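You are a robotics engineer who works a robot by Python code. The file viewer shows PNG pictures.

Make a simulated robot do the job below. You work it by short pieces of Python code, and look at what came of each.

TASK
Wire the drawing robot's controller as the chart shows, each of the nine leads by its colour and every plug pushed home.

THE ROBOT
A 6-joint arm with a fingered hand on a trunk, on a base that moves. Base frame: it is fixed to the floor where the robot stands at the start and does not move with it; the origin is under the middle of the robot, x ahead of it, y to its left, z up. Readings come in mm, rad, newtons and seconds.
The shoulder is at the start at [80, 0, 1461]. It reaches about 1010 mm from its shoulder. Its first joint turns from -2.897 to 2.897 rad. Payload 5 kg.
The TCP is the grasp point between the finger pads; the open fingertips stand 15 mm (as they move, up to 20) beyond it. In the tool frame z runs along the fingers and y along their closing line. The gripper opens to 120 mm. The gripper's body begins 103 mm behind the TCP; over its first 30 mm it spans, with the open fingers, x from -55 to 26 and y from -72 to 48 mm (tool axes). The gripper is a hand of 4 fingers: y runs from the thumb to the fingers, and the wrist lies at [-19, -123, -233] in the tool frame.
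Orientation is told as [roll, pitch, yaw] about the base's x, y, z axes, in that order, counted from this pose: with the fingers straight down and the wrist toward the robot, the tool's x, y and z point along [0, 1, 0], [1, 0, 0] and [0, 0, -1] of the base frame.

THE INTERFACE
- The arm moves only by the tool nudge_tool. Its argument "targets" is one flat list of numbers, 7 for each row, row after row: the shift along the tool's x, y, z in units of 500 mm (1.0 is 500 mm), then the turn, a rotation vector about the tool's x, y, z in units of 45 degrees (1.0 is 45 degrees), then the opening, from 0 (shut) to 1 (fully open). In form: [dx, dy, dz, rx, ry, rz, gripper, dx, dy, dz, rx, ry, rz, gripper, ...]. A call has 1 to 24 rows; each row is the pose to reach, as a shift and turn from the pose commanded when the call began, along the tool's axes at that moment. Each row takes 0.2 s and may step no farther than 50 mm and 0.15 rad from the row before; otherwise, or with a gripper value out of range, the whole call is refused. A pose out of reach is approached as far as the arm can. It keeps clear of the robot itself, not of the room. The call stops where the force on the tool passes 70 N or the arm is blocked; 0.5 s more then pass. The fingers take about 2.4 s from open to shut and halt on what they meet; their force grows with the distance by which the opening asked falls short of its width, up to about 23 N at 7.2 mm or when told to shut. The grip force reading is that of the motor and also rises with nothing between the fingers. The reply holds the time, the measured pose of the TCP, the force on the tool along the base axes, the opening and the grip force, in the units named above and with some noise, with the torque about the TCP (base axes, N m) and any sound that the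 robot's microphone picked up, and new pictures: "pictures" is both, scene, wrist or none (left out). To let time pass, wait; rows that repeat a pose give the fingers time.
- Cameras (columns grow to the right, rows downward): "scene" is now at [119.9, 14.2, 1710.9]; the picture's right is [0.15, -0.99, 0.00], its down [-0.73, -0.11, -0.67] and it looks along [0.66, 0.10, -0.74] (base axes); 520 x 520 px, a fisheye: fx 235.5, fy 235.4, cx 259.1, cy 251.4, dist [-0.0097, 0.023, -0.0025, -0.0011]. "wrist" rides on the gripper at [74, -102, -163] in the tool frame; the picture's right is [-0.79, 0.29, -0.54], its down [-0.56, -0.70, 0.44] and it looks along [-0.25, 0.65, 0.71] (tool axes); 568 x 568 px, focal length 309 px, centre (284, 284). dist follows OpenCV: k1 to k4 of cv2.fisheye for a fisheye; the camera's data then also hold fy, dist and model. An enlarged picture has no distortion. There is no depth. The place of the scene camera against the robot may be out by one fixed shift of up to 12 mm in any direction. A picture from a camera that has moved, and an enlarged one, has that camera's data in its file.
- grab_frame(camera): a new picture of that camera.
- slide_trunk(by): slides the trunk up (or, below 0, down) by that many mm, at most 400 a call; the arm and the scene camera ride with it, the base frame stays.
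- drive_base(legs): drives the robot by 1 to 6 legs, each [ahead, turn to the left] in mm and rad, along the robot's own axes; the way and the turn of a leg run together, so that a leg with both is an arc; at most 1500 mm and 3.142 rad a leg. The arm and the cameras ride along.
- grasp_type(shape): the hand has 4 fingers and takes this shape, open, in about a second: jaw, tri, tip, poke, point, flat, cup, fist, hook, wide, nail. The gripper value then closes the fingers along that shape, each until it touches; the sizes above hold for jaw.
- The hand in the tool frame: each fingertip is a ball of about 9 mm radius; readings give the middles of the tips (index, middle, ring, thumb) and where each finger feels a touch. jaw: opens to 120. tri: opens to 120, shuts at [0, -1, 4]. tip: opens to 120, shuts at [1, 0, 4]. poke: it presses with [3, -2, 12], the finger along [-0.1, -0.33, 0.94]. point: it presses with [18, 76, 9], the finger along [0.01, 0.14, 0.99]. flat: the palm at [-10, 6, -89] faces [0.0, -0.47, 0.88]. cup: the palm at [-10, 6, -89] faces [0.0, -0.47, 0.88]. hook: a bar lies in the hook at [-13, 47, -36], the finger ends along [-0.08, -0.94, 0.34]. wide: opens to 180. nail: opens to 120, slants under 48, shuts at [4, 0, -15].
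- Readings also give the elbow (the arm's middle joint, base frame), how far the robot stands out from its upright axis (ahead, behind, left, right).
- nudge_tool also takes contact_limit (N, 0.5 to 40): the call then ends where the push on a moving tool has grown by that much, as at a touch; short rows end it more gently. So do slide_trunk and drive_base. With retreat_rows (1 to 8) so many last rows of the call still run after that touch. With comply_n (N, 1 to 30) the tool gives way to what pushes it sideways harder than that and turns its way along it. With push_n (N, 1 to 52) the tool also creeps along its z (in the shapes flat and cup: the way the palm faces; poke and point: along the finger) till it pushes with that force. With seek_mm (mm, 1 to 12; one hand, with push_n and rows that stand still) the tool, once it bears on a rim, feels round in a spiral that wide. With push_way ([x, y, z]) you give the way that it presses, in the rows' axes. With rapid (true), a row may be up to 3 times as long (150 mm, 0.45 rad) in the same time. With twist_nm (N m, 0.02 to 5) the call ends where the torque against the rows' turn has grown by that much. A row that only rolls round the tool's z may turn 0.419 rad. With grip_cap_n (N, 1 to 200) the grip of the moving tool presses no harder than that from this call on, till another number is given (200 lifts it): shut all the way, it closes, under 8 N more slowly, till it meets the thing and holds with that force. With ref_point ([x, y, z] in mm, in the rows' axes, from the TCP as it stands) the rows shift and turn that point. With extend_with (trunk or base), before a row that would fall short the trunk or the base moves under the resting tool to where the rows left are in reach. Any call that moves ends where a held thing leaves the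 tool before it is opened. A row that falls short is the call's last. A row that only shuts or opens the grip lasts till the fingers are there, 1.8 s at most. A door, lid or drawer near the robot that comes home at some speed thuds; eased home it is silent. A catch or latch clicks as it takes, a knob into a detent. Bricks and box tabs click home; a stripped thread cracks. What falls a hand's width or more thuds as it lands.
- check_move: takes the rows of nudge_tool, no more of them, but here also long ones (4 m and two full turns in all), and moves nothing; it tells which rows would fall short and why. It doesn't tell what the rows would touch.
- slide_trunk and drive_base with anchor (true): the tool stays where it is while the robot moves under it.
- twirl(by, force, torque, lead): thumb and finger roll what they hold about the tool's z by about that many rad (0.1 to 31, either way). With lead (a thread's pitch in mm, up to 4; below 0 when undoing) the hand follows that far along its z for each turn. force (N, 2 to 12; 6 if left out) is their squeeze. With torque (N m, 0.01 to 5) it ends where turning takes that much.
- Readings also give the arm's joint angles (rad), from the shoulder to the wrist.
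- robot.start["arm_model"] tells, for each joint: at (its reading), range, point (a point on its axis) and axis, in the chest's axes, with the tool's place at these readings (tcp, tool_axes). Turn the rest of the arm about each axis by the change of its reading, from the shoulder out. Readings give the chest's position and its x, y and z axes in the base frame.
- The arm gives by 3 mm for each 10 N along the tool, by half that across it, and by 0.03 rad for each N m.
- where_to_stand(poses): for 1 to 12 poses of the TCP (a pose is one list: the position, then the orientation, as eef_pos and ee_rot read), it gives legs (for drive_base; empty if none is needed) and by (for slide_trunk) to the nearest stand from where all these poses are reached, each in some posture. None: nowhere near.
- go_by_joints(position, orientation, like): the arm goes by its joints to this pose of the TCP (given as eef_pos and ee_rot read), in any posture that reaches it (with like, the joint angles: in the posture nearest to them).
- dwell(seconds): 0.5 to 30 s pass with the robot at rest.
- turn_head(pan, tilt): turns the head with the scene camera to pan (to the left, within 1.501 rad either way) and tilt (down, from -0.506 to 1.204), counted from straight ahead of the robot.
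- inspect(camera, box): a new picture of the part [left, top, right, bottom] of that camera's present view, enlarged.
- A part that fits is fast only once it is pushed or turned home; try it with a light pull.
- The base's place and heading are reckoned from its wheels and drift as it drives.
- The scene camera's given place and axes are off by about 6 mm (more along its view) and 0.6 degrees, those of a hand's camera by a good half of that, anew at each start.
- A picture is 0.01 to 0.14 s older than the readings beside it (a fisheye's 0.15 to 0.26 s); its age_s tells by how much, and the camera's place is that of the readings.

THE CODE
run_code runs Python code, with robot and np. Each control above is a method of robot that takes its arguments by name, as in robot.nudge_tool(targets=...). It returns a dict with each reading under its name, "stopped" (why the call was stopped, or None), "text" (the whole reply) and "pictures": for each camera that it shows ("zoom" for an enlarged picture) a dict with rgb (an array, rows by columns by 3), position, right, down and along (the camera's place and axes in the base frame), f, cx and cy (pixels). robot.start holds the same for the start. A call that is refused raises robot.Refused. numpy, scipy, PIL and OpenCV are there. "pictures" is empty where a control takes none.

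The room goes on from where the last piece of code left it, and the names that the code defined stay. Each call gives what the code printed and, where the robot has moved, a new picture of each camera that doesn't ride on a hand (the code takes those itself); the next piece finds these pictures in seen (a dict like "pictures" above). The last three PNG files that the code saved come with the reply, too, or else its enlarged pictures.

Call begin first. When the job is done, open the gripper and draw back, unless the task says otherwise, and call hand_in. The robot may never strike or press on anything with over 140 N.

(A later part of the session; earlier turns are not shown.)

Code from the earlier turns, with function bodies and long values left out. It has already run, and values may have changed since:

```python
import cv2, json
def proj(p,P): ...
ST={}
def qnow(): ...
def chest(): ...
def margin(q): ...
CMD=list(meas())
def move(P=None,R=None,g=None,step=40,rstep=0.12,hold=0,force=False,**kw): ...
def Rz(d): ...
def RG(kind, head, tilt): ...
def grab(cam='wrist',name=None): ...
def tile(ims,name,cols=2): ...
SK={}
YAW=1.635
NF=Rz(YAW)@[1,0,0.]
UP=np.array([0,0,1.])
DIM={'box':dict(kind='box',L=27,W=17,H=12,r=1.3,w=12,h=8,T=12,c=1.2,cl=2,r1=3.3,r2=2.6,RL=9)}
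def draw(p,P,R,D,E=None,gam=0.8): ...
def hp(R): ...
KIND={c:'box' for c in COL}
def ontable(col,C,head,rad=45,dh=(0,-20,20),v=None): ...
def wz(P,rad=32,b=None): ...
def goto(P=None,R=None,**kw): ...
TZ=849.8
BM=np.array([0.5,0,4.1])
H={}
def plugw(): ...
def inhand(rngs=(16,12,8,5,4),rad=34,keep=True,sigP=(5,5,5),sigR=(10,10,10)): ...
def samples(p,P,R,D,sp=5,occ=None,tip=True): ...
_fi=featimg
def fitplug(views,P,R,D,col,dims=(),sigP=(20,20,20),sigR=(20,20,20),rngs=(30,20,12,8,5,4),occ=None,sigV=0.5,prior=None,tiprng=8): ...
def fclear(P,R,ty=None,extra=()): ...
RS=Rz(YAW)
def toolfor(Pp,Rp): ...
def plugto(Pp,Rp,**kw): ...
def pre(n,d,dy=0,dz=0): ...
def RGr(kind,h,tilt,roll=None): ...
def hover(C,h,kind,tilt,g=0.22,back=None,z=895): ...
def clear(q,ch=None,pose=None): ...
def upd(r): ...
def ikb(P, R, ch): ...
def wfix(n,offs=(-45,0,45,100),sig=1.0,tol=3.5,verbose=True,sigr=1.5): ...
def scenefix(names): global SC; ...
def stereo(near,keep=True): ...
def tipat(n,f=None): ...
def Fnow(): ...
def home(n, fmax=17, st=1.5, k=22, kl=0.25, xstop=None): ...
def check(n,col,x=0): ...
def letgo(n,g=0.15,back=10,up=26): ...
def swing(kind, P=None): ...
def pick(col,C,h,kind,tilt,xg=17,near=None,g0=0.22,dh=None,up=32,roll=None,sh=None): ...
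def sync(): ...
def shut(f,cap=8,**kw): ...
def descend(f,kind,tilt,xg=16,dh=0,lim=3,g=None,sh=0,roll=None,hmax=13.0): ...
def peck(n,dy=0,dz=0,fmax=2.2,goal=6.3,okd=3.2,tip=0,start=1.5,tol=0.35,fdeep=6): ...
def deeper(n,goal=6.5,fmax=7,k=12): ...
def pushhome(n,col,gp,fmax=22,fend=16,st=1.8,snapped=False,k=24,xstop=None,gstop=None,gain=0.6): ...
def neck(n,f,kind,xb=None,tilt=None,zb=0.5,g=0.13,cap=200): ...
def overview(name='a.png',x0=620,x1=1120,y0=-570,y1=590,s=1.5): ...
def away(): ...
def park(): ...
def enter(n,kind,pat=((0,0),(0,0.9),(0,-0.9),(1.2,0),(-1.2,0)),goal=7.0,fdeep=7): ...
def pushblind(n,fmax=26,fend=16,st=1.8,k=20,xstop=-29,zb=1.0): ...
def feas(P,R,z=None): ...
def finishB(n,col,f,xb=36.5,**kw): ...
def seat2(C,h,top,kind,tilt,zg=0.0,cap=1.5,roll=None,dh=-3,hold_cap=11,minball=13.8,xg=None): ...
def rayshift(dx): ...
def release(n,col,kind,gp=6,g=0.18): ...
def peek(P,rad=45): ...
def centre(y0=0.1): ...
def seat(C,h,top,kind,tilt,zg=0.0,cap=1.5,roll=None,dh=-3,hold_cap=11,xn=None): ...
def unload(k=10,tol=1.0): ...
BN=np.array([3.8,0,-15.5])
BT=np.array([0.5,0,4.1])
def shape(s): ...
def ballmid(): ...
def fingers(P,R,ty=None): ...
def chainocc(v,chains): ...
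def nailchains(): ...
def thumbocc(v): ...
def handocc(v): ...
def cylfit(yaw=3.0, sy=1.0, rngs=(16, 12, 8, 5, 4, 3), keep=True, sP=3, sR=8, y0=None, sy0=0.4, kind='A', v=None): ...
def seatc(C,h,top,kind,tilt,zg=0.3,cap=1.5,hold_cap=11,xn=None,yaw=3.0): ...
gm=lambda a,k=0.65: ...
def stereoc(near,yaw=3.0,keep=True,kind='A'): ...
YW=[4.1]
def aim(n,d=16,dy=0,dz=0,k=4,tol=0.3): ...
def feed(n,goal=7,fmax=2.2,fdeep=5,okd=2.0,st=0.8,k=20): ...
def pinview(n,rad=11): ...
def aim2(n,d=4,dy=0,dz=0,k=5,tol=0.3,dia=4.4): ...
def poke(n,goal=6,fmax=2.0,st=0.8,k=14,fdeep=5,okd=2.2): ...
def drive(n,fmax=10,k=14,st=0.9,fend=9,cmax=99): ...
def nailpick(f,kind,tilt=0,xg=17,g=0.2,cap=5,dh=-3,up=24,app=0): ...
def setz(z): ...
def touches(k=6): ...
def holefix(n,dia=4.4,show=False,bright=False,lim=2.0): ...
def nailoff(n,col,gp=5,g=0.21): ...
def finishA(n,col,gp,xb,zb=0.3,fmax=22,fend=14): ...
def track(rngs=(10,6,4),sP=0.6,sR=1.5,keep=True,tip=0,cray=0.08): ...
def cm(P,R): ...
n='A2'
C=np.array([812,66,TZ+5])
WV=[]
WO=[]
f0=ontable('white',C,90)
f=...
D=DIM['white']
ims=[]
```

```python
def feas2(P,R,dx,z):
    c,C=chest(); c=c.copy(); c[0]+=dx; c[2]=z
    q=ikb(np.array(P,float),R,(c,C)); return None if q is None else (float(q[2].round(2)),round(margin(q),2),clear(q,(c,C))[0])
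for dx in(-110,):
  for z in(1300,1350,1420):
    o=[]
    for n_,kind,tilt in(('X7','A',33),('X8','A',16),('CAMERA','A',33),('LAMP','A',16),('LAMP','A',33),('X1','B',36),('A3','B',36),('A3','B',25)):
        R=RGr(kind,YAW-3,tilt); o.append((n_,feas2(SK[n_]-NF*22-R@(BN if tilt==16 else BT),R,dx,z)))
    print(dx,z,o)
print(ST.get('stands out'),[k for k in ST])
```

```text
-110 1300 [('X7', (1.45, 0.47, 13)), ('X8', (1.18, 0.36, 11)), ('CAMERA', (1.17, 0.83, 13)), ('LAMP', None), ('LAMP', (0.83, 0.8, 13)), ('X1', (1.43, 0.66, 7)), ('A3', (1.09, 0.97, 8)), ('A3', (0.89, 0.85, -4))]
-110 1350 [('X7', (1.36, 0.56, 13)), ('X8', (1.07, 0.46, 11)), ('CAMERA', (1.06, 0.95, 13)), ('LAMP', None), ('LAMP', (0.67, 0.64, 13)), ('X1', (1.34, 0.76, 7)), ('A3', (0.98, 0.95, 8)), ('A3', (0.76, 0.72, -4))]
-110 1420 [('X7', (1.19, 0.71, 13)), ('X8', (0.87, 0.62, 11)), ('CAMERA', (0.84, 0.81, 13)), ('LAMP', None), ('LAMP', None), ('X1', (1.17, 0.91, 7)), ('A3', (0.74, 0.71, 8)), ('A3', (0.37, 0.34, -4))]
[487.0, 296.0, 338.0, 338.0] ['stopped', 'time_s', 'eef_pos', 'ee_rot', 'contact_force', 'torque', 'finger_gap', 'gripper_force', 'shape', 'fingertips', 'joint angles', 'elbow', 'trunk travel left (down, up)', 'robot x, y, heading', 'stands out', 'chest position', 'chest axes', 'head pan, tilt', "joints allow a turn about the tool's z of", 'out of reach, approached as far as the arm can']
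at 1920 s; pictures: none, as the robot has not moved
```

```python
move([900,40,960],RG('A',90,-5)); move([1000,-40,975],RG('A',90,10)); sync()
r=upd(robot.drive_base(legs=[[-110,0]])); print(r['stopped'],ST['robot x, y, heading'],chest()[0]); sync(); print(CMD[0])
ODO=[np.zeros(3),0.0]; _sync0=sync
def sync():
    _sync0(); Q=Rz(ODO[1]); c=np.array([1080,0,900.]); CMD[:]=[c+Q@(CMD[0]-c)+ODO[0],Q@CMD[1]]
def odocal():
    out=[]
    for y,n_ in((-330,'CAMERA'),(-60,'X7'),(230,'X1')):
        goto([980,y,935],RG('A',90,15)); sync(); c=CMD[0].copy(); d=wfix(n_,sig=3.0)
        if d is not None: out.append(np.r_[c,d])
    out=np.array(out); k=np.polyfit(out[:,1],out[:,3],1); ODO[1]+=np.degrees(-k[0]); ODO[0]+=[k[1],out[:,4].mean()+k[0]*-100,out[:,5].mean()]; print(ODO); sync()
odocal()
```

```text
None [267.5, -0.9, -0.001] [ 265.9   -1.5 1423.2]
[888.83 -39.57 973.49]
fix [ 0.57 -1.04  0.37] [-0.09 -0.06  0.  ] 5 [] res 0.05 0.12
fix [ 0.73  0.2  -0.49] [-0.19 -0.02  0.14] 15 [] res 0.04 0.08
fix [-0.15  0.1   0.26] [ 0.02 -0.   -0.  ] 2 [] res 0.02 0.02
[array([ 0.31, -0.12,  0.05]), np.float64(0.07499913081924126)]
at 1934 s; pictures: scene, 5085_zoom.png, 5086_zoom.png, 5087_zoom.png
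```

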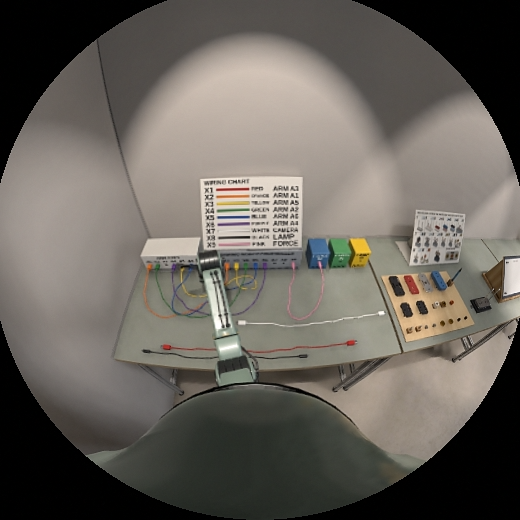

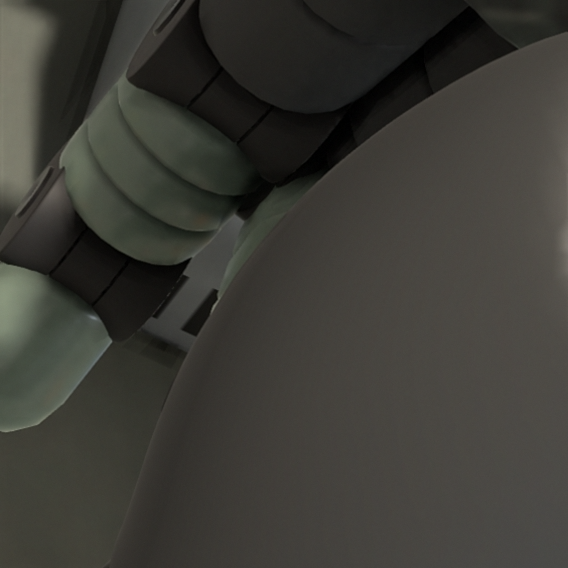

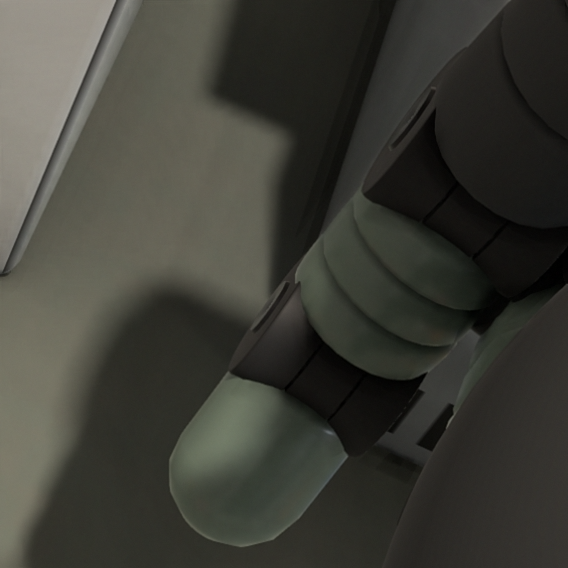

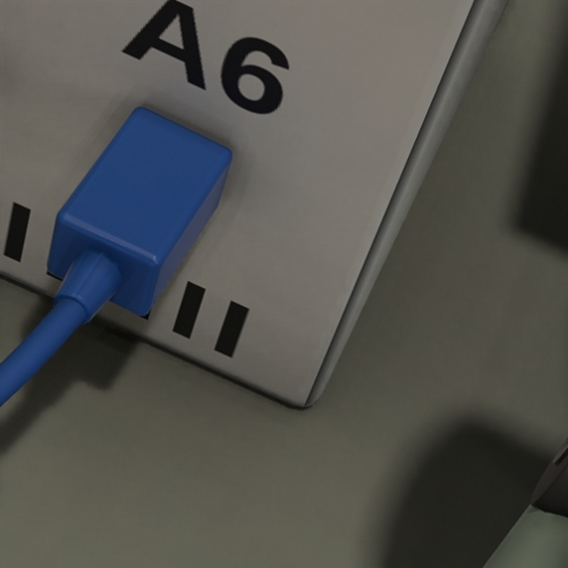

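```python
move([880,80,960],RG('A',90,5)); hover((811.4,65.6),90,'A',3,g=0.21,back=28); f=ontable('white',(811.4,65.6),90)
R=RGr('A',f['h']-3,2,0); G=f['P']-f['R'][:,0]*18; G[2]=TZ+9; T=G-R@BM-R[:,1]*ballmid()[1]*0.7
move(T+UP*24,R,contact_limit=5); move(T+UP*6,contact_limit=4); r=move(T-UP*2,contact_limit=3,step=1.0,hold=3)
print('ball height',(CMD[0]+CMD[1]@BM)[2]-TZ,r.get('touch'),r['contact_force'])
r=shut(f,cap=5,push_n=3); b=wz(f['C'],34); print((CMD[0]+CMD[1]@BM)[2]-TZ,r['contact_force'])
r=move(CMD[0]+[0,0,14],step=4,hold=3); print('lifted',ST['finger_gap'],ST['gripper_force'],ST.get('touch')); c=wz(f['C']+UP*10,34); tile([f['im'],gm(b['rgb']),gm(c['rgb'])],'a.png',3)
```

```text
white centre [812.19  68.78 854.72] hpr [89.5 -0.2  0. ] fit 73 78 0.47 to face 268.9
STOPPED: stopped in row 8: the force on the tool changed by as much a
ball height 11.434847856166243 [[4.8, 22.6, 16.3], None, None, None] [-0.4, 0.4, 0.6]
gap 12.7 gf 5.1 tips [1.7, 13.4, 5.2] [-0.3, -17.8, 3.6] touch [[3.1, 8.6, 9.2], None, None, [1.2, -10.0, 5.8]]
13.18653423278738 [-0.1, -0.1, 3.3]
  >> stopped in row 6: the held thing left the tool; the commanded pose is now the measured one
STOPPED: stopped in row 6: the held thing left the tool; the commande
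lifted 0.1 1.5 None
at 1946 s; pictures: scene, a.png
```

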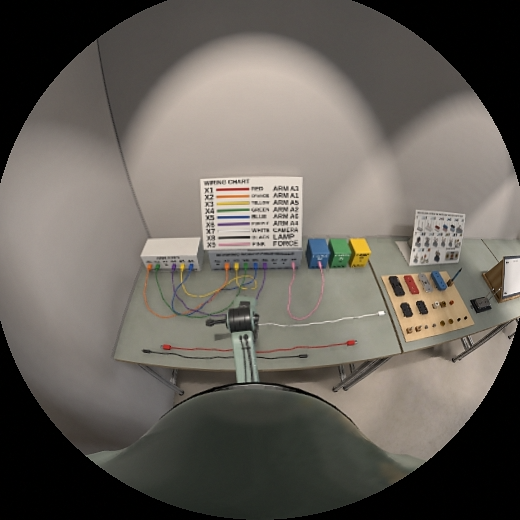

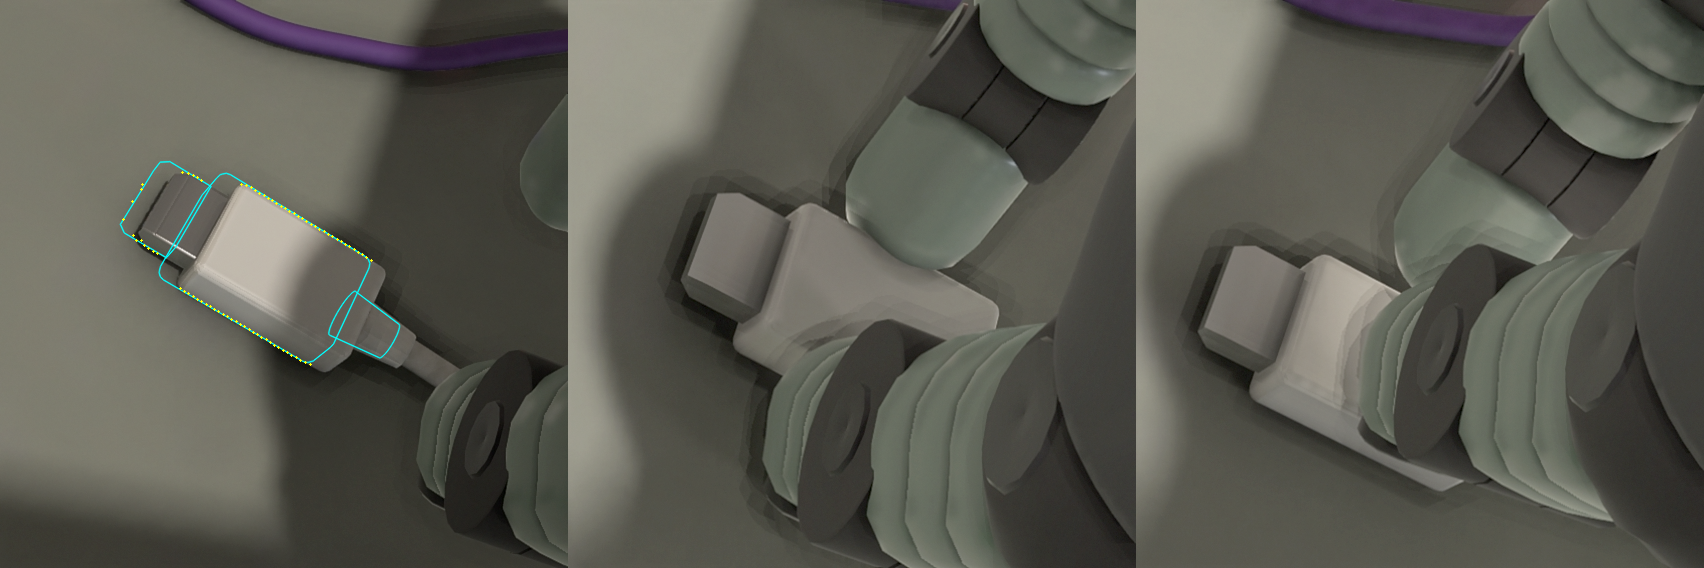

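```python
def ontable2(col,C,head,z=None,rad=40,rngs=(24,16,12,8,5,4),sP=3,sh=6,tip=0):
    D=DIM[KIND[col]]; zc=(TZ if z is None else z)+D['H']/2; C=np.array([C[0],C[1],zc],float); v=wz(C,rad); R=Rz(head)
    f=fitplug([v],C+R@[D['L']/2,0,0],R,D,col,sigP=(sP,sP,.15),sigR=(.5 if D['kind']=='box' else .01,.5,sh),occ=thumbocc(v),rngs=rngs,tiprng=tip)
    f['C']=f['P']-f['R'][:,0]*D['L']/2; f['h']=hp(f['R'])[0]; f['im']=draw(v,f['P'],f['R'],D,f['E'][0]); f['col']=col
    print(col,'centre',f['C'],'hpr',hp(f['R']),'fit',f['good'],f['n'],round(f['med'],2)); return f
move(CMD[0]+UP*55,step=15); shape('nail'); move(g=0.23,hold=10); R=RGr('A',87,0,0); goto(np.array([811.4,40,TZ+42])-R@BM,R)
f=ontable2('white',(811.4,65.6),90); assert f['good']>80
ims=nailpick(f,'A',0,xg=15,g=0.23,up=20); tile([f['im']]+ims[1:],'a.png',3)
```

```text
white centre [808.7   65.89 854.82] hpr [90.8 -0.1 -0. ] fit 39 43 0.15
Traceback (most recent call last):
  File "code212", line 7, in <module>
    f=ontable2('white',(811.4,65.6),90); assert f['good']>80
                                                ^^^^^^^^^^^^
AssertionError
at 1954 s; pictures: scene, 5112_zoom.png
```

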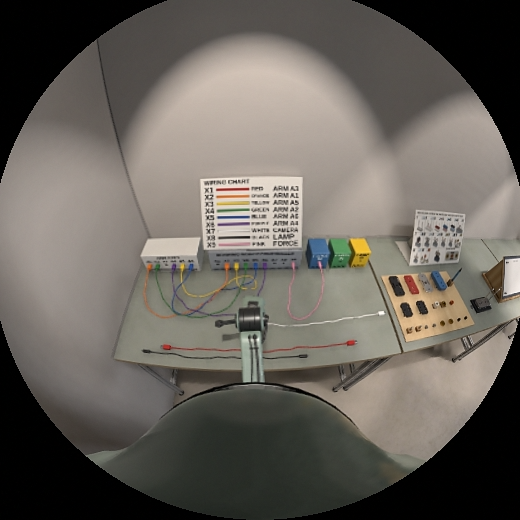

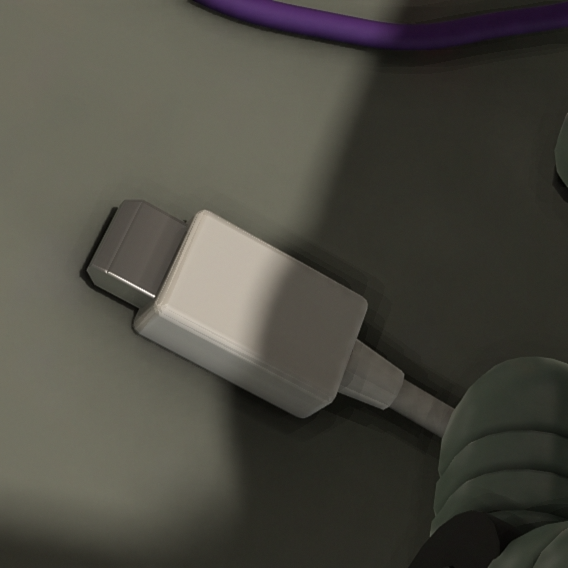

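```python
f2=ontable2('white',f['C'],f['h'],rngs=(12,8,5,4)); tile([f['im'],f2['im']],'a.png',2)
```

```text
white centre [808.7   65.88 854.82] hpr [90.8 -0.1 -0. ] fit 40 44 0.18
at 1954 s; pictures: a.png
```

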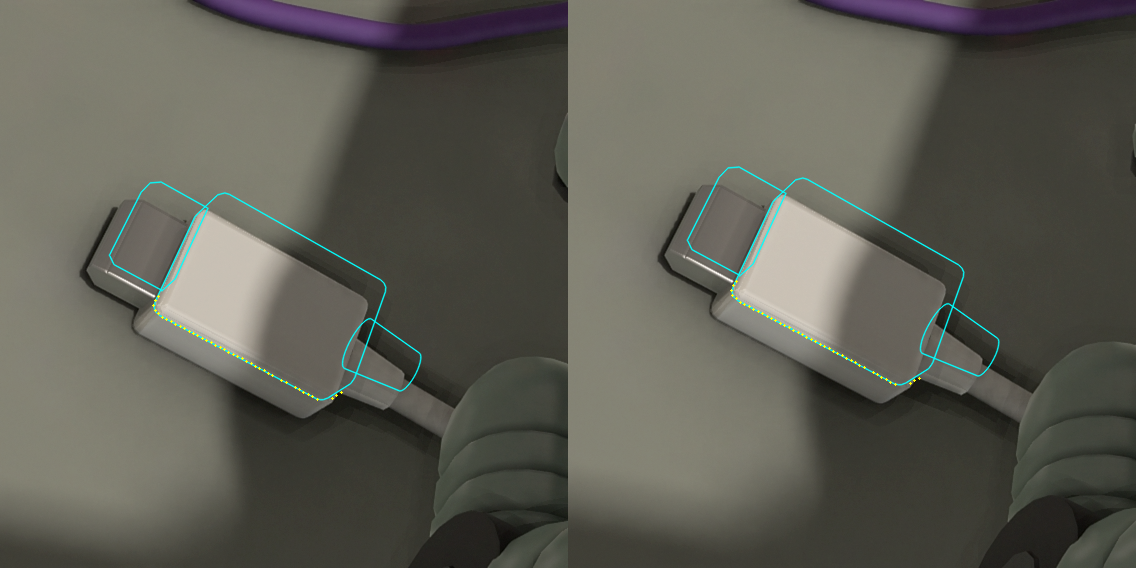

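```python
_fi0=_fi
def _fi(p,col):
    if col not in('white','black'): return _fi0(p,col)
    im=cv2.GaussianBlur(np.asarray(p['rgb']).astype(np.float32),(0,0),1.3); lg=np.log(im+6); l=lg.mean(2)
    if col=='white': return (0.4*l+5*np.clip(lg[...,0]-lg[...,1],-0.01,0.06)).astype(np.float32)
    return (-0.5*l+3*np.clip(lg[...,2]-lg[...,1],-0.12,0.0)).astype(np.float32)
def ontable2(col,C,head,z=None,rad=40,rngs=(14,10,8,5,4),sP=3,sh=6,tip=0,span=3):
    D=DIM[KIND[col]]; zc=(TZ if z is None else z)+D['H']/2; C=np.array([C[0],C[1],zc],float); v=wz(C,rad); R=Rz(head); occ=thumbocc(v); f=None
    for d in [(0,0)]+[(a,b) for a in(-span,0,span) for b in(-span,0,span) if (a,b)!=(0,0)]:
        g_=fitplug([v],C+R@[D['L']/2+d[0],d[1],0],R,D,col,sigP=(sP,sP,.15),sigR=(.5 if D['kind']=='box' else .01,.5,sh),occ=occ,rngs=rngs,tiprng=tip)
        if f is None or g_['good']>f['good']: f=g_
        if f['good']>0.8*len(samples(v,f['P'],f['R'],D,occ=occ,tip=False)): break
    f['C']=f['P']-f['R'][:,0]*D['L']/2; f['h']=hp(f['R'])[0]; f['im']=draw(v,f['P'],f['R'],D,f['E'][0]); f['col']=col
    print(col,'centre',f['C'],'hpr',hp(f['R']),'fit',f['good'],f['n'],round(f['med'],2)); return f
f=ontable2('white',(805.5,66.5),90.8); assert f['good']>80
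ims=nailpick(f,'A',0,xg=15,g=0.23,up=20); tile([f['im']]+ims[1:],'a.png',3)
```

```text
white centre [805.02  67.35 854.78] hpr [90.7  0.  -0. ] fit 92 98 0.36
STOPPED: stopped in row 8: the force on the tool changed by as much a
ball height 10.7 [[9.1, 18.4, -5.7], None, None, None] [0.2, -0.7, 1.6]
shut 12.7 4.9 [5.2, 13.5, -15.2] [3.8, -19.0, -17.9] [[4.2, 7.8, -10.8], None, None, [3.0, -11.4, -15.7]] [0.2, 0.5, 3.0] 10.5
lifted 12.1 5.0 [5.2, 13.5, -15.2] [2.4, -18.9, -16.6] [[3.2, 6.8, -13.7], None, None, [3.6, -10.4, -16.1]]
at 1962 s; pictures: scene, a.png
```

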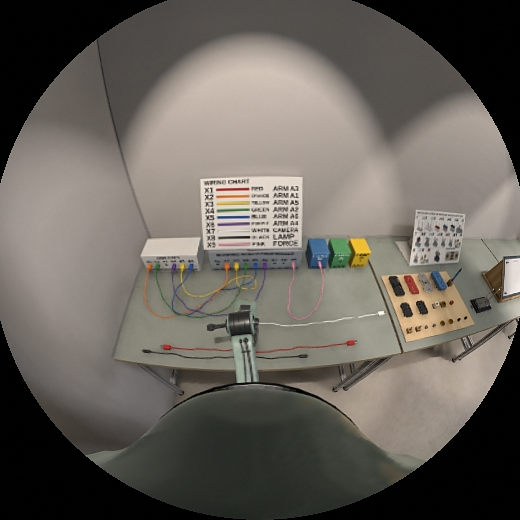

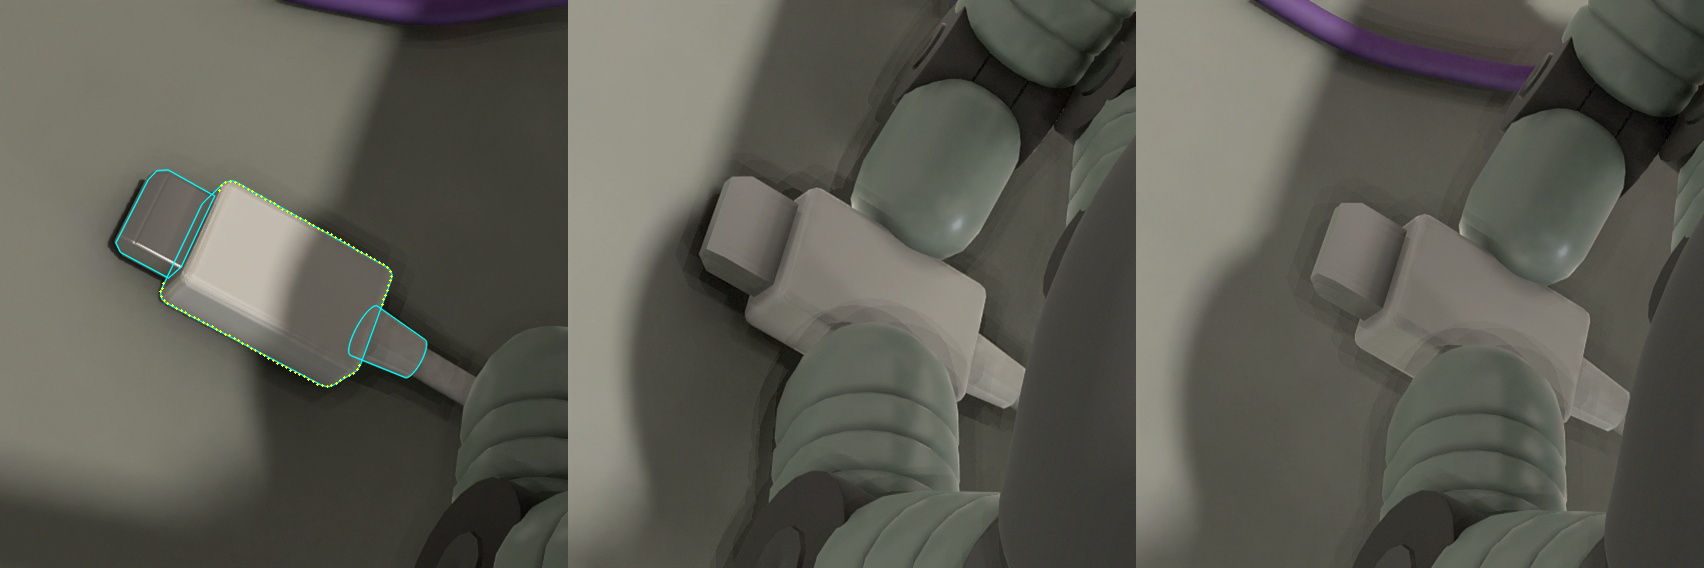

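```python
f1=inhand(rngs=(12,8,5,4),sigP=(2,2,2),sigR=(6,6,4))
R=RGr('A',88,0,0); move(np.array([745,180,TZ+42])-R@BM,R,step=15,force=True); move(np.array([700,320,TZ+50])-R@BM,R,step=15,force=True,hold=2); sync()
fs=ontable('red',(688,350),91.6); f2=inhand(rngs=(12,8,5,4),sigP=(2,2,2),sigR=(6,6,4)); tile([f1['im'],fs['im'],f2['im']],'a.png',3)
```

```text
in hand: hpr [90.5 -0.6 -1.8] ball in plug [-17.76  -1.9    5.12] change [-0.14  1.68  0.32 -1.79  0.66 -0.11] fit 65 79 0.31
red centre [686.2  348.15 856.86] hpr [91.5  0.5  0.1] fit 138 157 0.3 to face 386.9
in hand: hpr [91.8  2.5 -0.8] ball in plug [-18.02  -2.19   4.86] change [ 0.46  0.43  0.5   1.11 -2.75  0.8 ] fit 55 74 0.31
at 1967 s; pictures: scene, a.png
```

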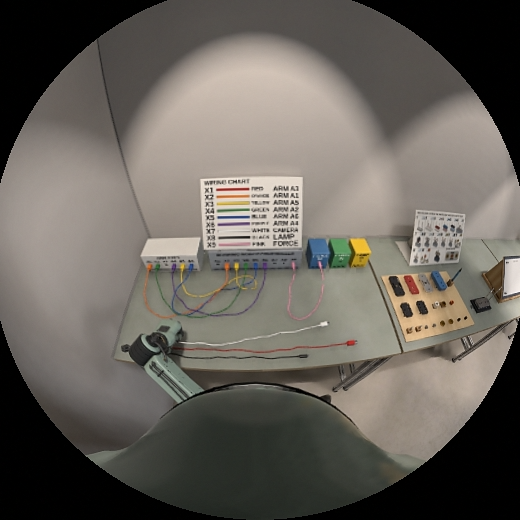

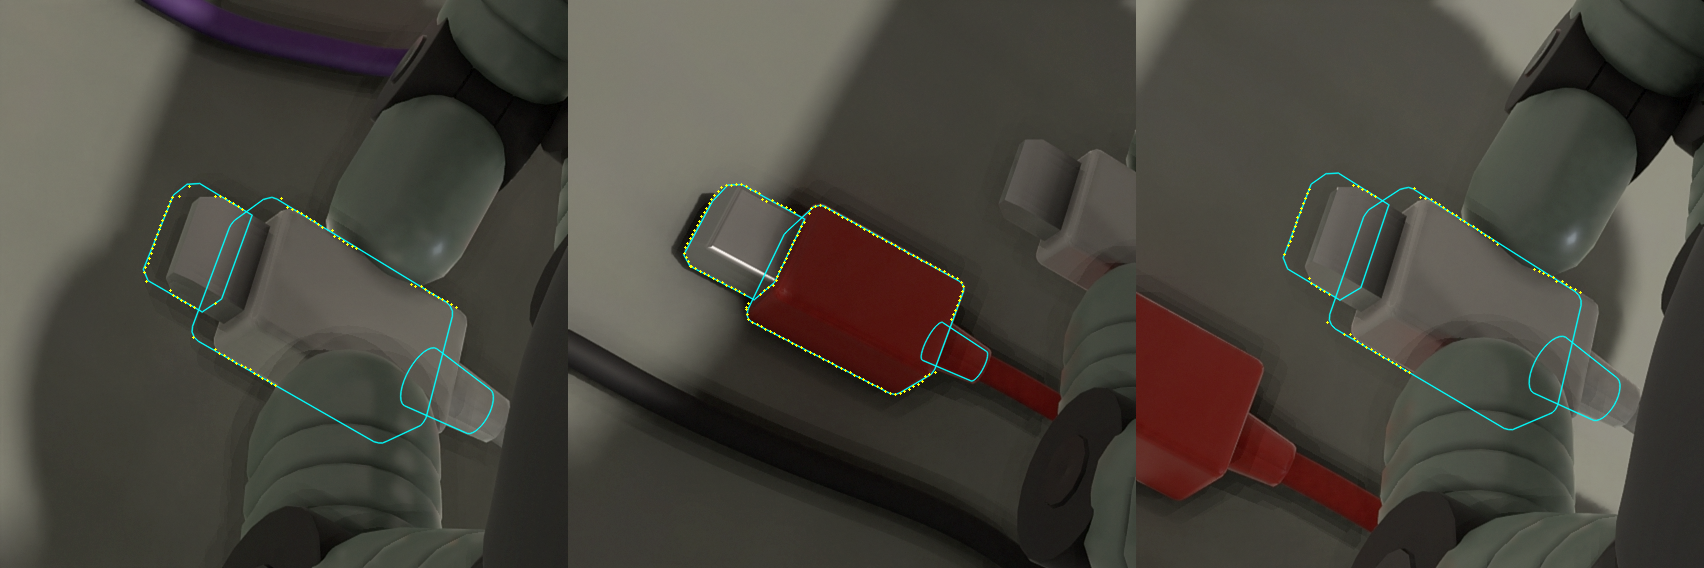

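```python
H['P']=H['P']-H['R'][:,0]*3.0; f2=inhand(rngs=(10,8,5,4),sigP=(2,2,2),sigR=(6,6,4))
Rp=Rz(fs['h']); Pp=fs['C']+Rp[:,0]*(14.1+1.5); Pp[2]=TZ+14.15+5
plugto(Pp+UP*14,Rp,step=8,force=True,hold=2); sync(); fs2=ontable('red',fs['C'],fs['h']); plugto(Pp+UP*4,Rp,step=4,force=True)
r=move(CMD[0]-UP*7,contact_limit=1.2,step=1,force=True); print('rest',plugw()[0]-Pp,r['contact_force']); a=wz(Pp-Rp[:,0]*8,36)
move(g=0.24,hold=7,force=True); b=wz(Pp-Rp[:,0]*8,36); move(CMD[0]+UP*22,step=6,force=True); move(CMD[0]+UP*10-Rp[:,0]*15,force=True,hold=2); sync()
fw=ontable2('white',Pp-Rp[:,0]*14,fs['h'],z=TZ+14.15); tile([f2['im'],gm(b['rgb']),fw['im']],'a.png',3)
```

```text
in hand: hpr [92.   1.7  0.5] ball in plug [-15.45  -2.24   4.43] change [0.36 0.16 0.46 1.31 0.75 0.2 ] fit 113 130 0.24
red centre [686.88 347.51 856.88] hpr [91.2 -0.2  0.2] fit 93 95 0.3 to face 386.2
STOPPED: stopped in row 5: the force on the tool changed by as much a
rest [0.4  0.42 0.17] [0.0, 0.0, 0.6]
white centre [686.59 349.78 869.36] hpr [92.2 -0.  -0.4] fit 97 98 0.51
at 1975 s; pictures: scene, a.png
```

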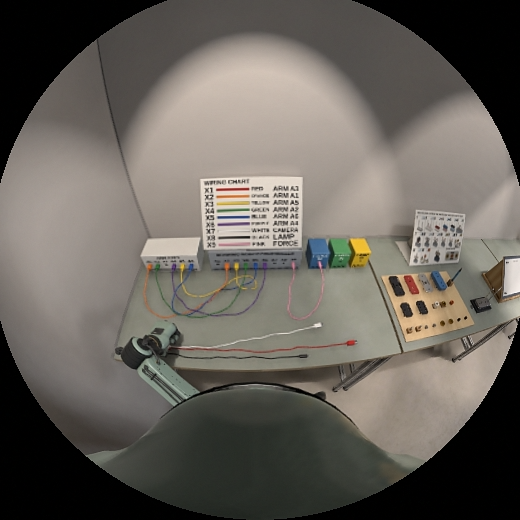

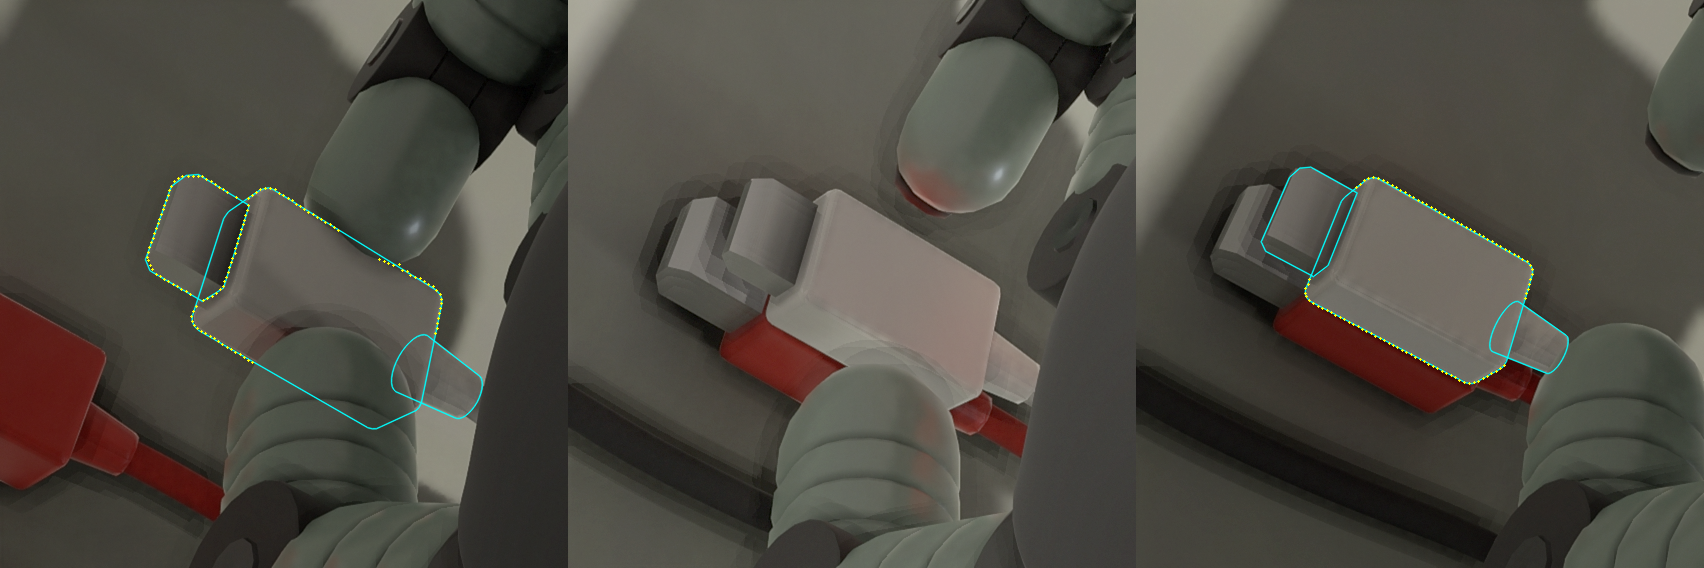

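```python
def stackpick(f,kind,tilt=35,xg=20,zg=0.8,dh=-3,cap=11):
    R=RGr(kind,f['h']+dh,tilt,-2 if kind=='A' else 2); G=f['P']-f['R'][:,0]*xg+UP*zg; T=G-R@np.array([0.8,-0.6,4.0])
    move(T+UP*20,R,step=10,contact_limit=4); r=move(T,step=3,contact_limit=3,hold=2); print(r.get('touch'),(CMD[0]-T).round(1))
    shut(f,cap=3); b=wz(f['C'],34); r=move(hold=6,grip_cap_n=cap); print('tight',r['finger_gap'],r['gripper_force'],r['contact_force'])
    move(CMD[0]+UP*28,step=6,hold=2); f1=inhand(rngs=(14,10,8,5,4),sigP=(2,2,2),sigR=(5,5,4)); return [gm(b['rgb']),f1['im'],gm(wz(f['C']+UP*10,55)['rgb'])]
move(CMD[0]+UP*45,step=15); shape('tip'); move(g=0.21,hold=10); R=RGr('A',89,35,-2); goto(fw['C']+[0,-28,30]-R@BM,R); fw=ontable2('white',fw['C'],fw['h'],z=TZ+14.15)
assert fw['good']>60; ims=stackpick(fw,'A',35,xg=20); tile([fw['im']]+ims[1:],'a.png',3)
```

```text
white centre [685.83 349.05 869.02] hpr [92.3  0.1 -0.3] fit 100 106 0.24
None [0. 0. 0.]
gap 11.6 gf 2.9 tips [1.2, 14.2, 5.0] [0.3, -17.8, 3.7] touch [[1.5, 6.7, 4.9], None, None, [1.3, -9.9, 4.3]]
tight 9.9 10.6 [-1.3, 0.2, -0.2]
in hand: hpr [95.7  1.1 -1.9] ball in plug [-20.66  -0.98   0.75] change [ 0.39  0.74 -0.09 -1.6  -1.08  3.34] fit 110 114 0.25
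at 1991 s; pictures: scene, a.png
```

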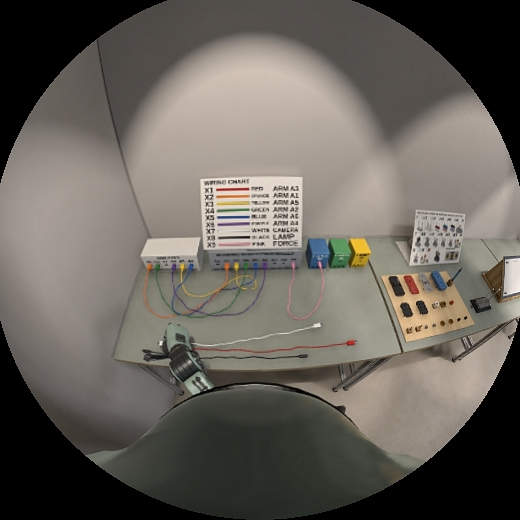

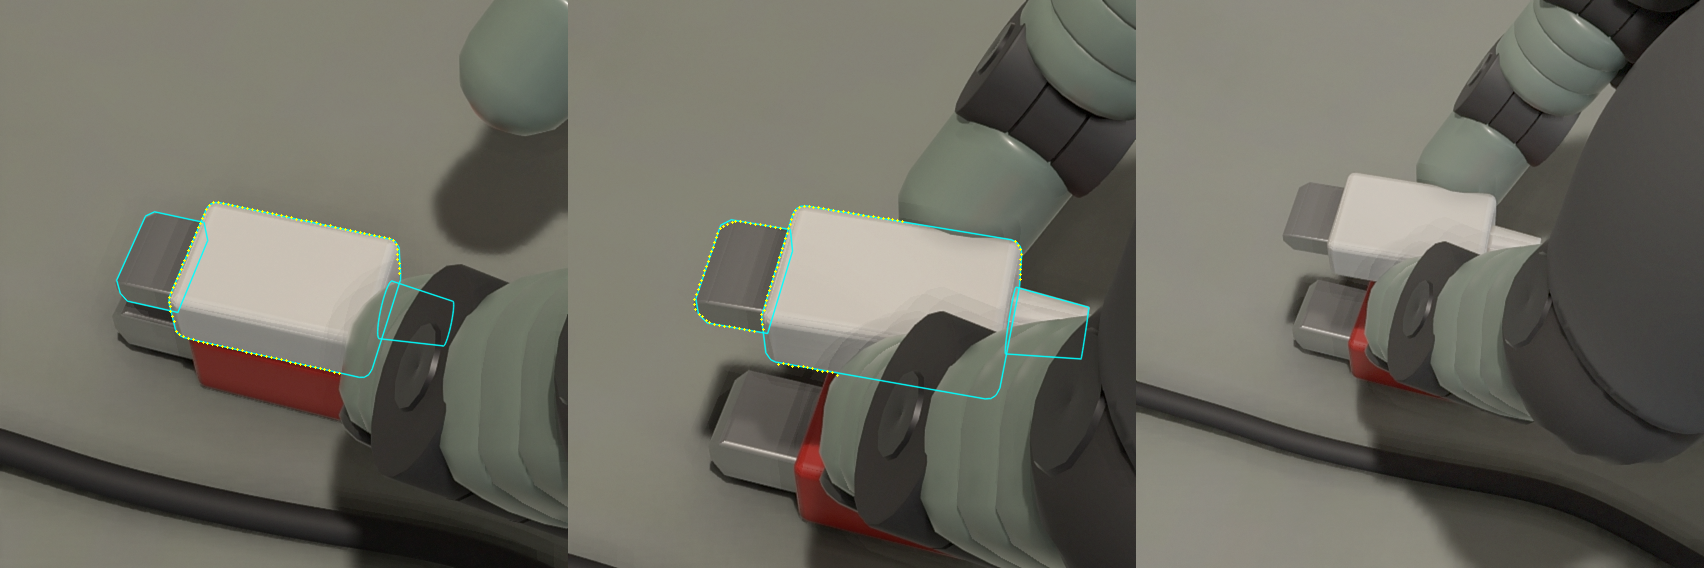

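```python
n='X7'; YW[0]=None
plugto([780,310,950],Rz(75),step=15,rstep=0.08); plugto([900,190,960],Rz(45),step=15,rstep=0.08); plugto([990,30,955],Rz(15),step=15,rstep=0.08); plugto([1020,-70,935],Rz(2),step=15,rstep=0.08)
plugto(pre(n,20),RS,step=10,rstep=0.08,hold=3); sync(); wfix(n); m=touches(); f=inhand(rngs=(14,10,8,5,4),sigP=(2,2,2),sigR=(4,4,3)); print(fclear(*toolfor(pre(n,-5),RS),extra=[('X6',(SK['X6'],RS))]))
tile([f['im'],gm(wz(SK[n]-NF*8,25)['rgb']),gm(grab()['rgb'])],'a.png',3)
```

```text
fix [-0.24  0.13  1.16] [-1.   -0.09 -2.28] 22 ['X7', 'X8'] res 0.03 0.13
touch [2.  7.2 4.9] [ 1.  -9.9  4. ] tips [ 2.4 12.8  4.5] [  0.  -18.1   4.1] gf 11.0 6
in hand: hpr [1.5 1.7 0.8] ball in plug [-20.7   -1.     0.76] change [ 0.06 -0.01  0.17  0.76 -1.5  -0.37] fit 109 115 0.32
{'box': (np.float64(13.8), 'tt'), 'wall': 519, 'X6': (np.float64(2.4), 'td')}
at 2006 s; pictures: scene, a.png
```

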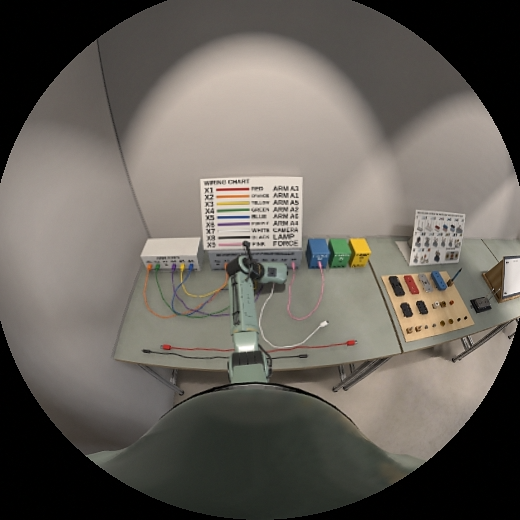

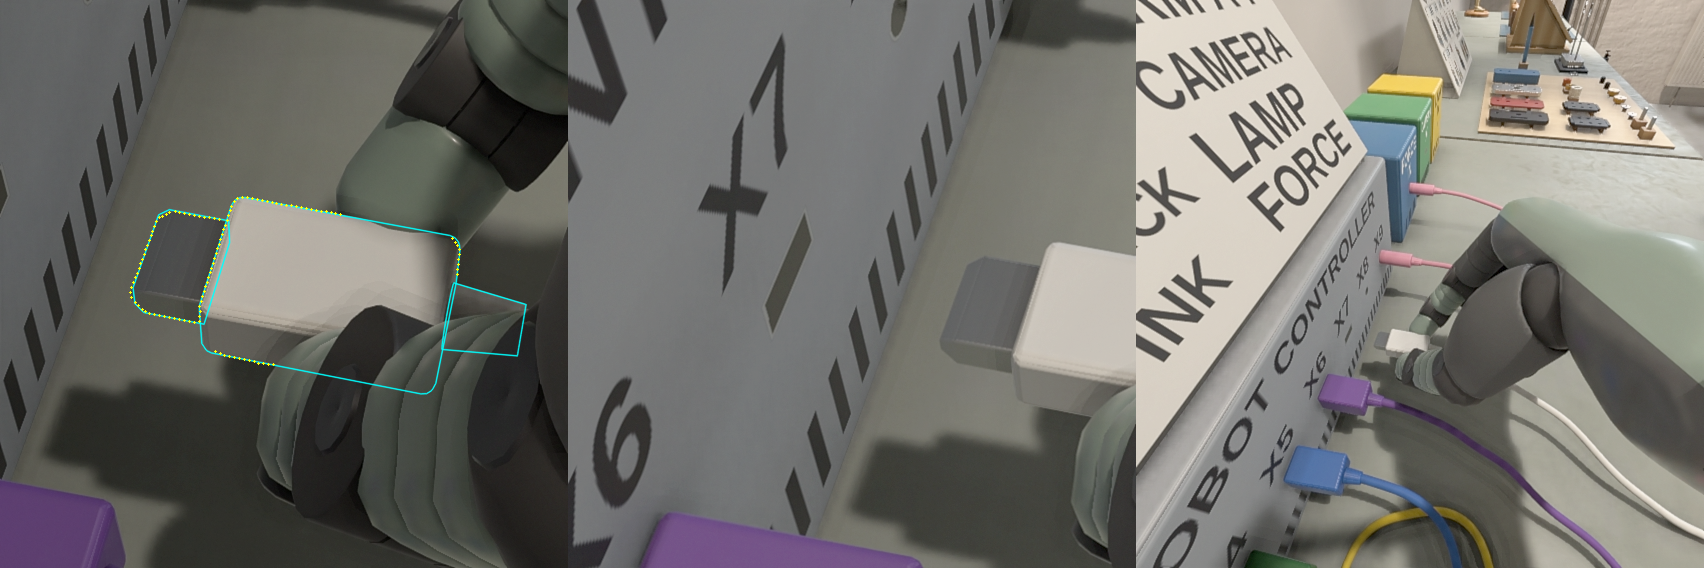

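```python
centre(-1.15); YW[0]=float(np.degrees(np.arcsin(-H['R'][1,0]))); plugto(pre(n,8),RS,step=5,hold=3); wfix(n); f=track(sP=1,sR=3,tip=8)
ok,f2=peck(n,0,0,okd=1.0,goal=5.5,fdeep=6.5,fmax=2.2); print(ST['torque'],ST.get('touch')); tile([f['im'],f2['im'],gm(f2['v']['rgb'])],'a.png',3)
```

```text
centred by -0.3 [-20.65  -1.15   0.53]
fix [-0.01 -0.11 -0.85] [ 3.02  0.83 -9.11] 18 ['X7', 'X8'] res 0.05 0.65
peck 0 0 start [-0.63  0.14  0.28] [ 0.2 -0.1 -0.1]
   cmd 0.3 tip [0.17 0.08 0.24] slip [-0.1  0.  -0.1 -0.2  1.4 -0. ] F [-0.7   0.03 -0.33] 72
   cmd 0.9 tip [0.64 0.14 0.5 ] slip [-0.3  0.1 -0.2 -0.   0.9  0.2] F [-1.86 -0.21 -0.35] 69
   cmd 1.5 tip [1.1  0.1  0.23] slip [-0.4  0.  -0.1 -0.9  0.5  0.3] F [-2.53 -0.17 -0.44] 68
   cmd 3.3 tip [ 2.77 -0.77 -6.87] slip [-0.5  0.1 -0.2 -1.1  0.4  0.4] F [-3.01 -0.07  0.01] 70
NO FIX
   cmd 4.3 tip [ 3.55 -0.55 -6.91] slip [-0.7  0.1 -0.2 -1.5  0.4  0.8] F [-3.81 -0.09 -0.1 ] 73
NO FIX
   cmd 5.3 tip [ 4.2  -0.5  -6.27] slip [-1.1 -0.1 -0.1 -2.2 -0.9  1.5] F [-4.87 -0.35  0.01] 75
NO FIX
   cmd 6.3 tip [ 5.18 -0.34 -6.72] slip [-1.1  0.1 -0.2 -1.6 -0.   1.5] F [-5.77  0.06  0.21] 71
NO FIX
   cmd 7.3 tip [ 6.11 -0.26 -6.46] slip [-1.1  0.1 -0.2 -2.  -0.6  1.7] F [-6.74  0.4   0.13] 73
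[0.02, 0.01, 0.02] [[1.1, 8.3, 4.9], None, None, [-0.2, -8.9, 4.6]]
at 2019 s; pictures: scene, a.png
```

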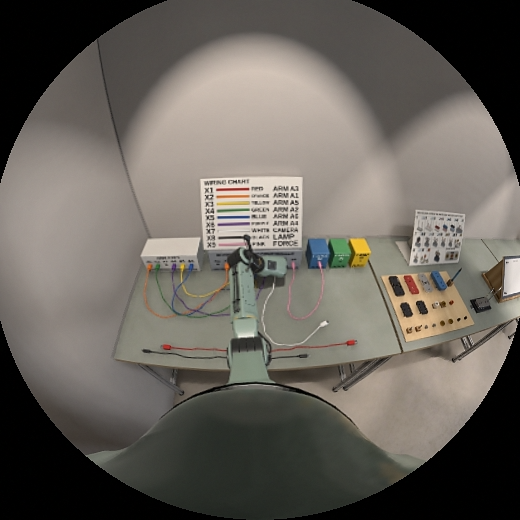

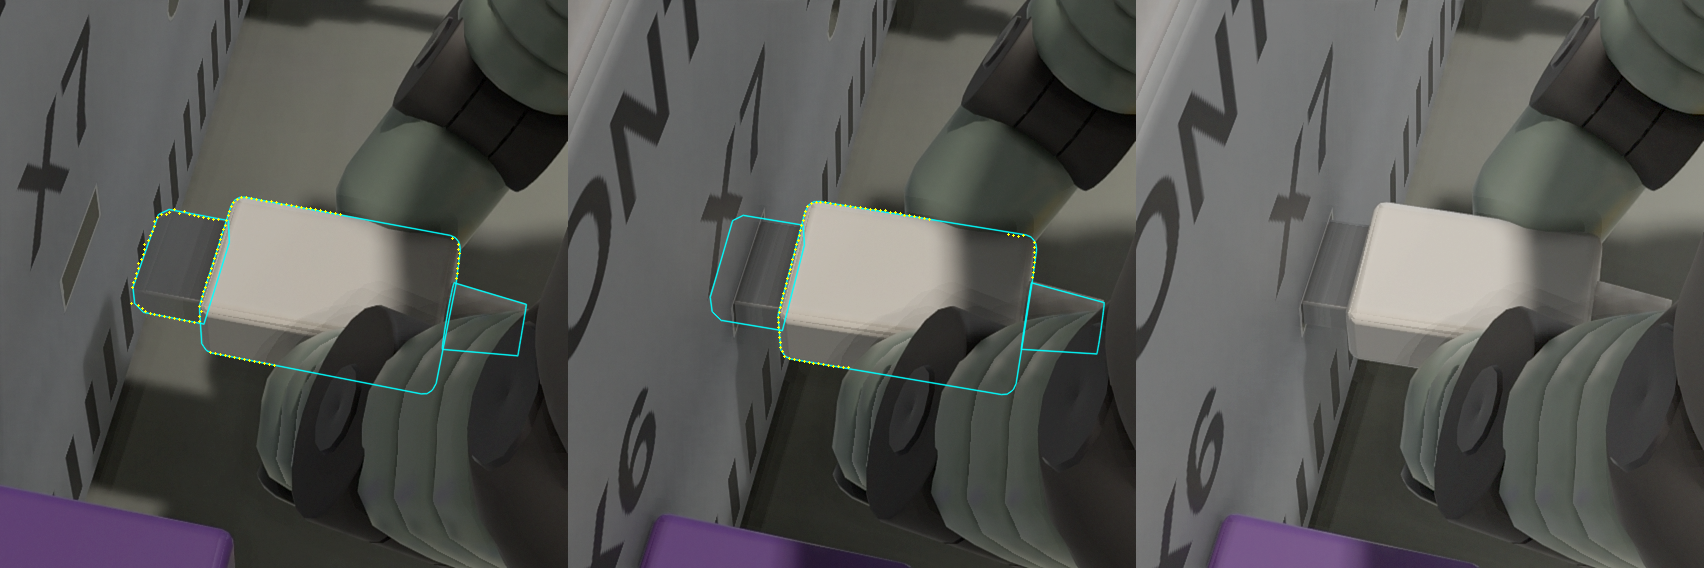

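```python
_wfix0=wfix
def wfix(n,lim=2.5,**kw):
    c=[CMD[0].copy(),CMD[1].copy()]; d=_wfix0(n,**kw)
    if d is not None and np.abs(d).max()>lim: CMD[:]=c; print('fix rejected',d); return None
    return d
sync(); wfix(n); f=track(sP=2,sR=3,rngs=(16,10,6,4)); print(tipat(n),hp(RS.T@f['R']))
f=deeper(n,goal=5.5,fmax=8.5,k=4); tile([f['im'],gm(f['v']['rgb'])],'a.png',2)
```

```text
fix [ 1.22 -0.24  0.02] [ 0.34 -0.39 -1.  ] 13 [] res 0.03 0.16
[3.27 0.16 0.46] [ 2.  -0.2 -2. ]
   tip [3.78 0.16 0.63] [ 2.1  1.9 -2.7] ball [-19.4  -1.    0.8] F [-7.26  0.47 -0.03] 72 [1, 0, 0, 1]
   tip [ 3.89 -0.01  0.32] [ 1.8  1.  -1.7] ball [-19.6  -0.8   0.7] F [-7.33  0.5   0.34] 74 [1, 0, 0, 1]
   tip [ 4.11 -0.01  0.3 ] [ 1.3  0.9 -1.1] ball [-19.3  -0.7   0.6] F [-9.05  0.05  0.22] 75 [1, 0, 0, 1]
at 2023 s; pictures: scene, a.png
```

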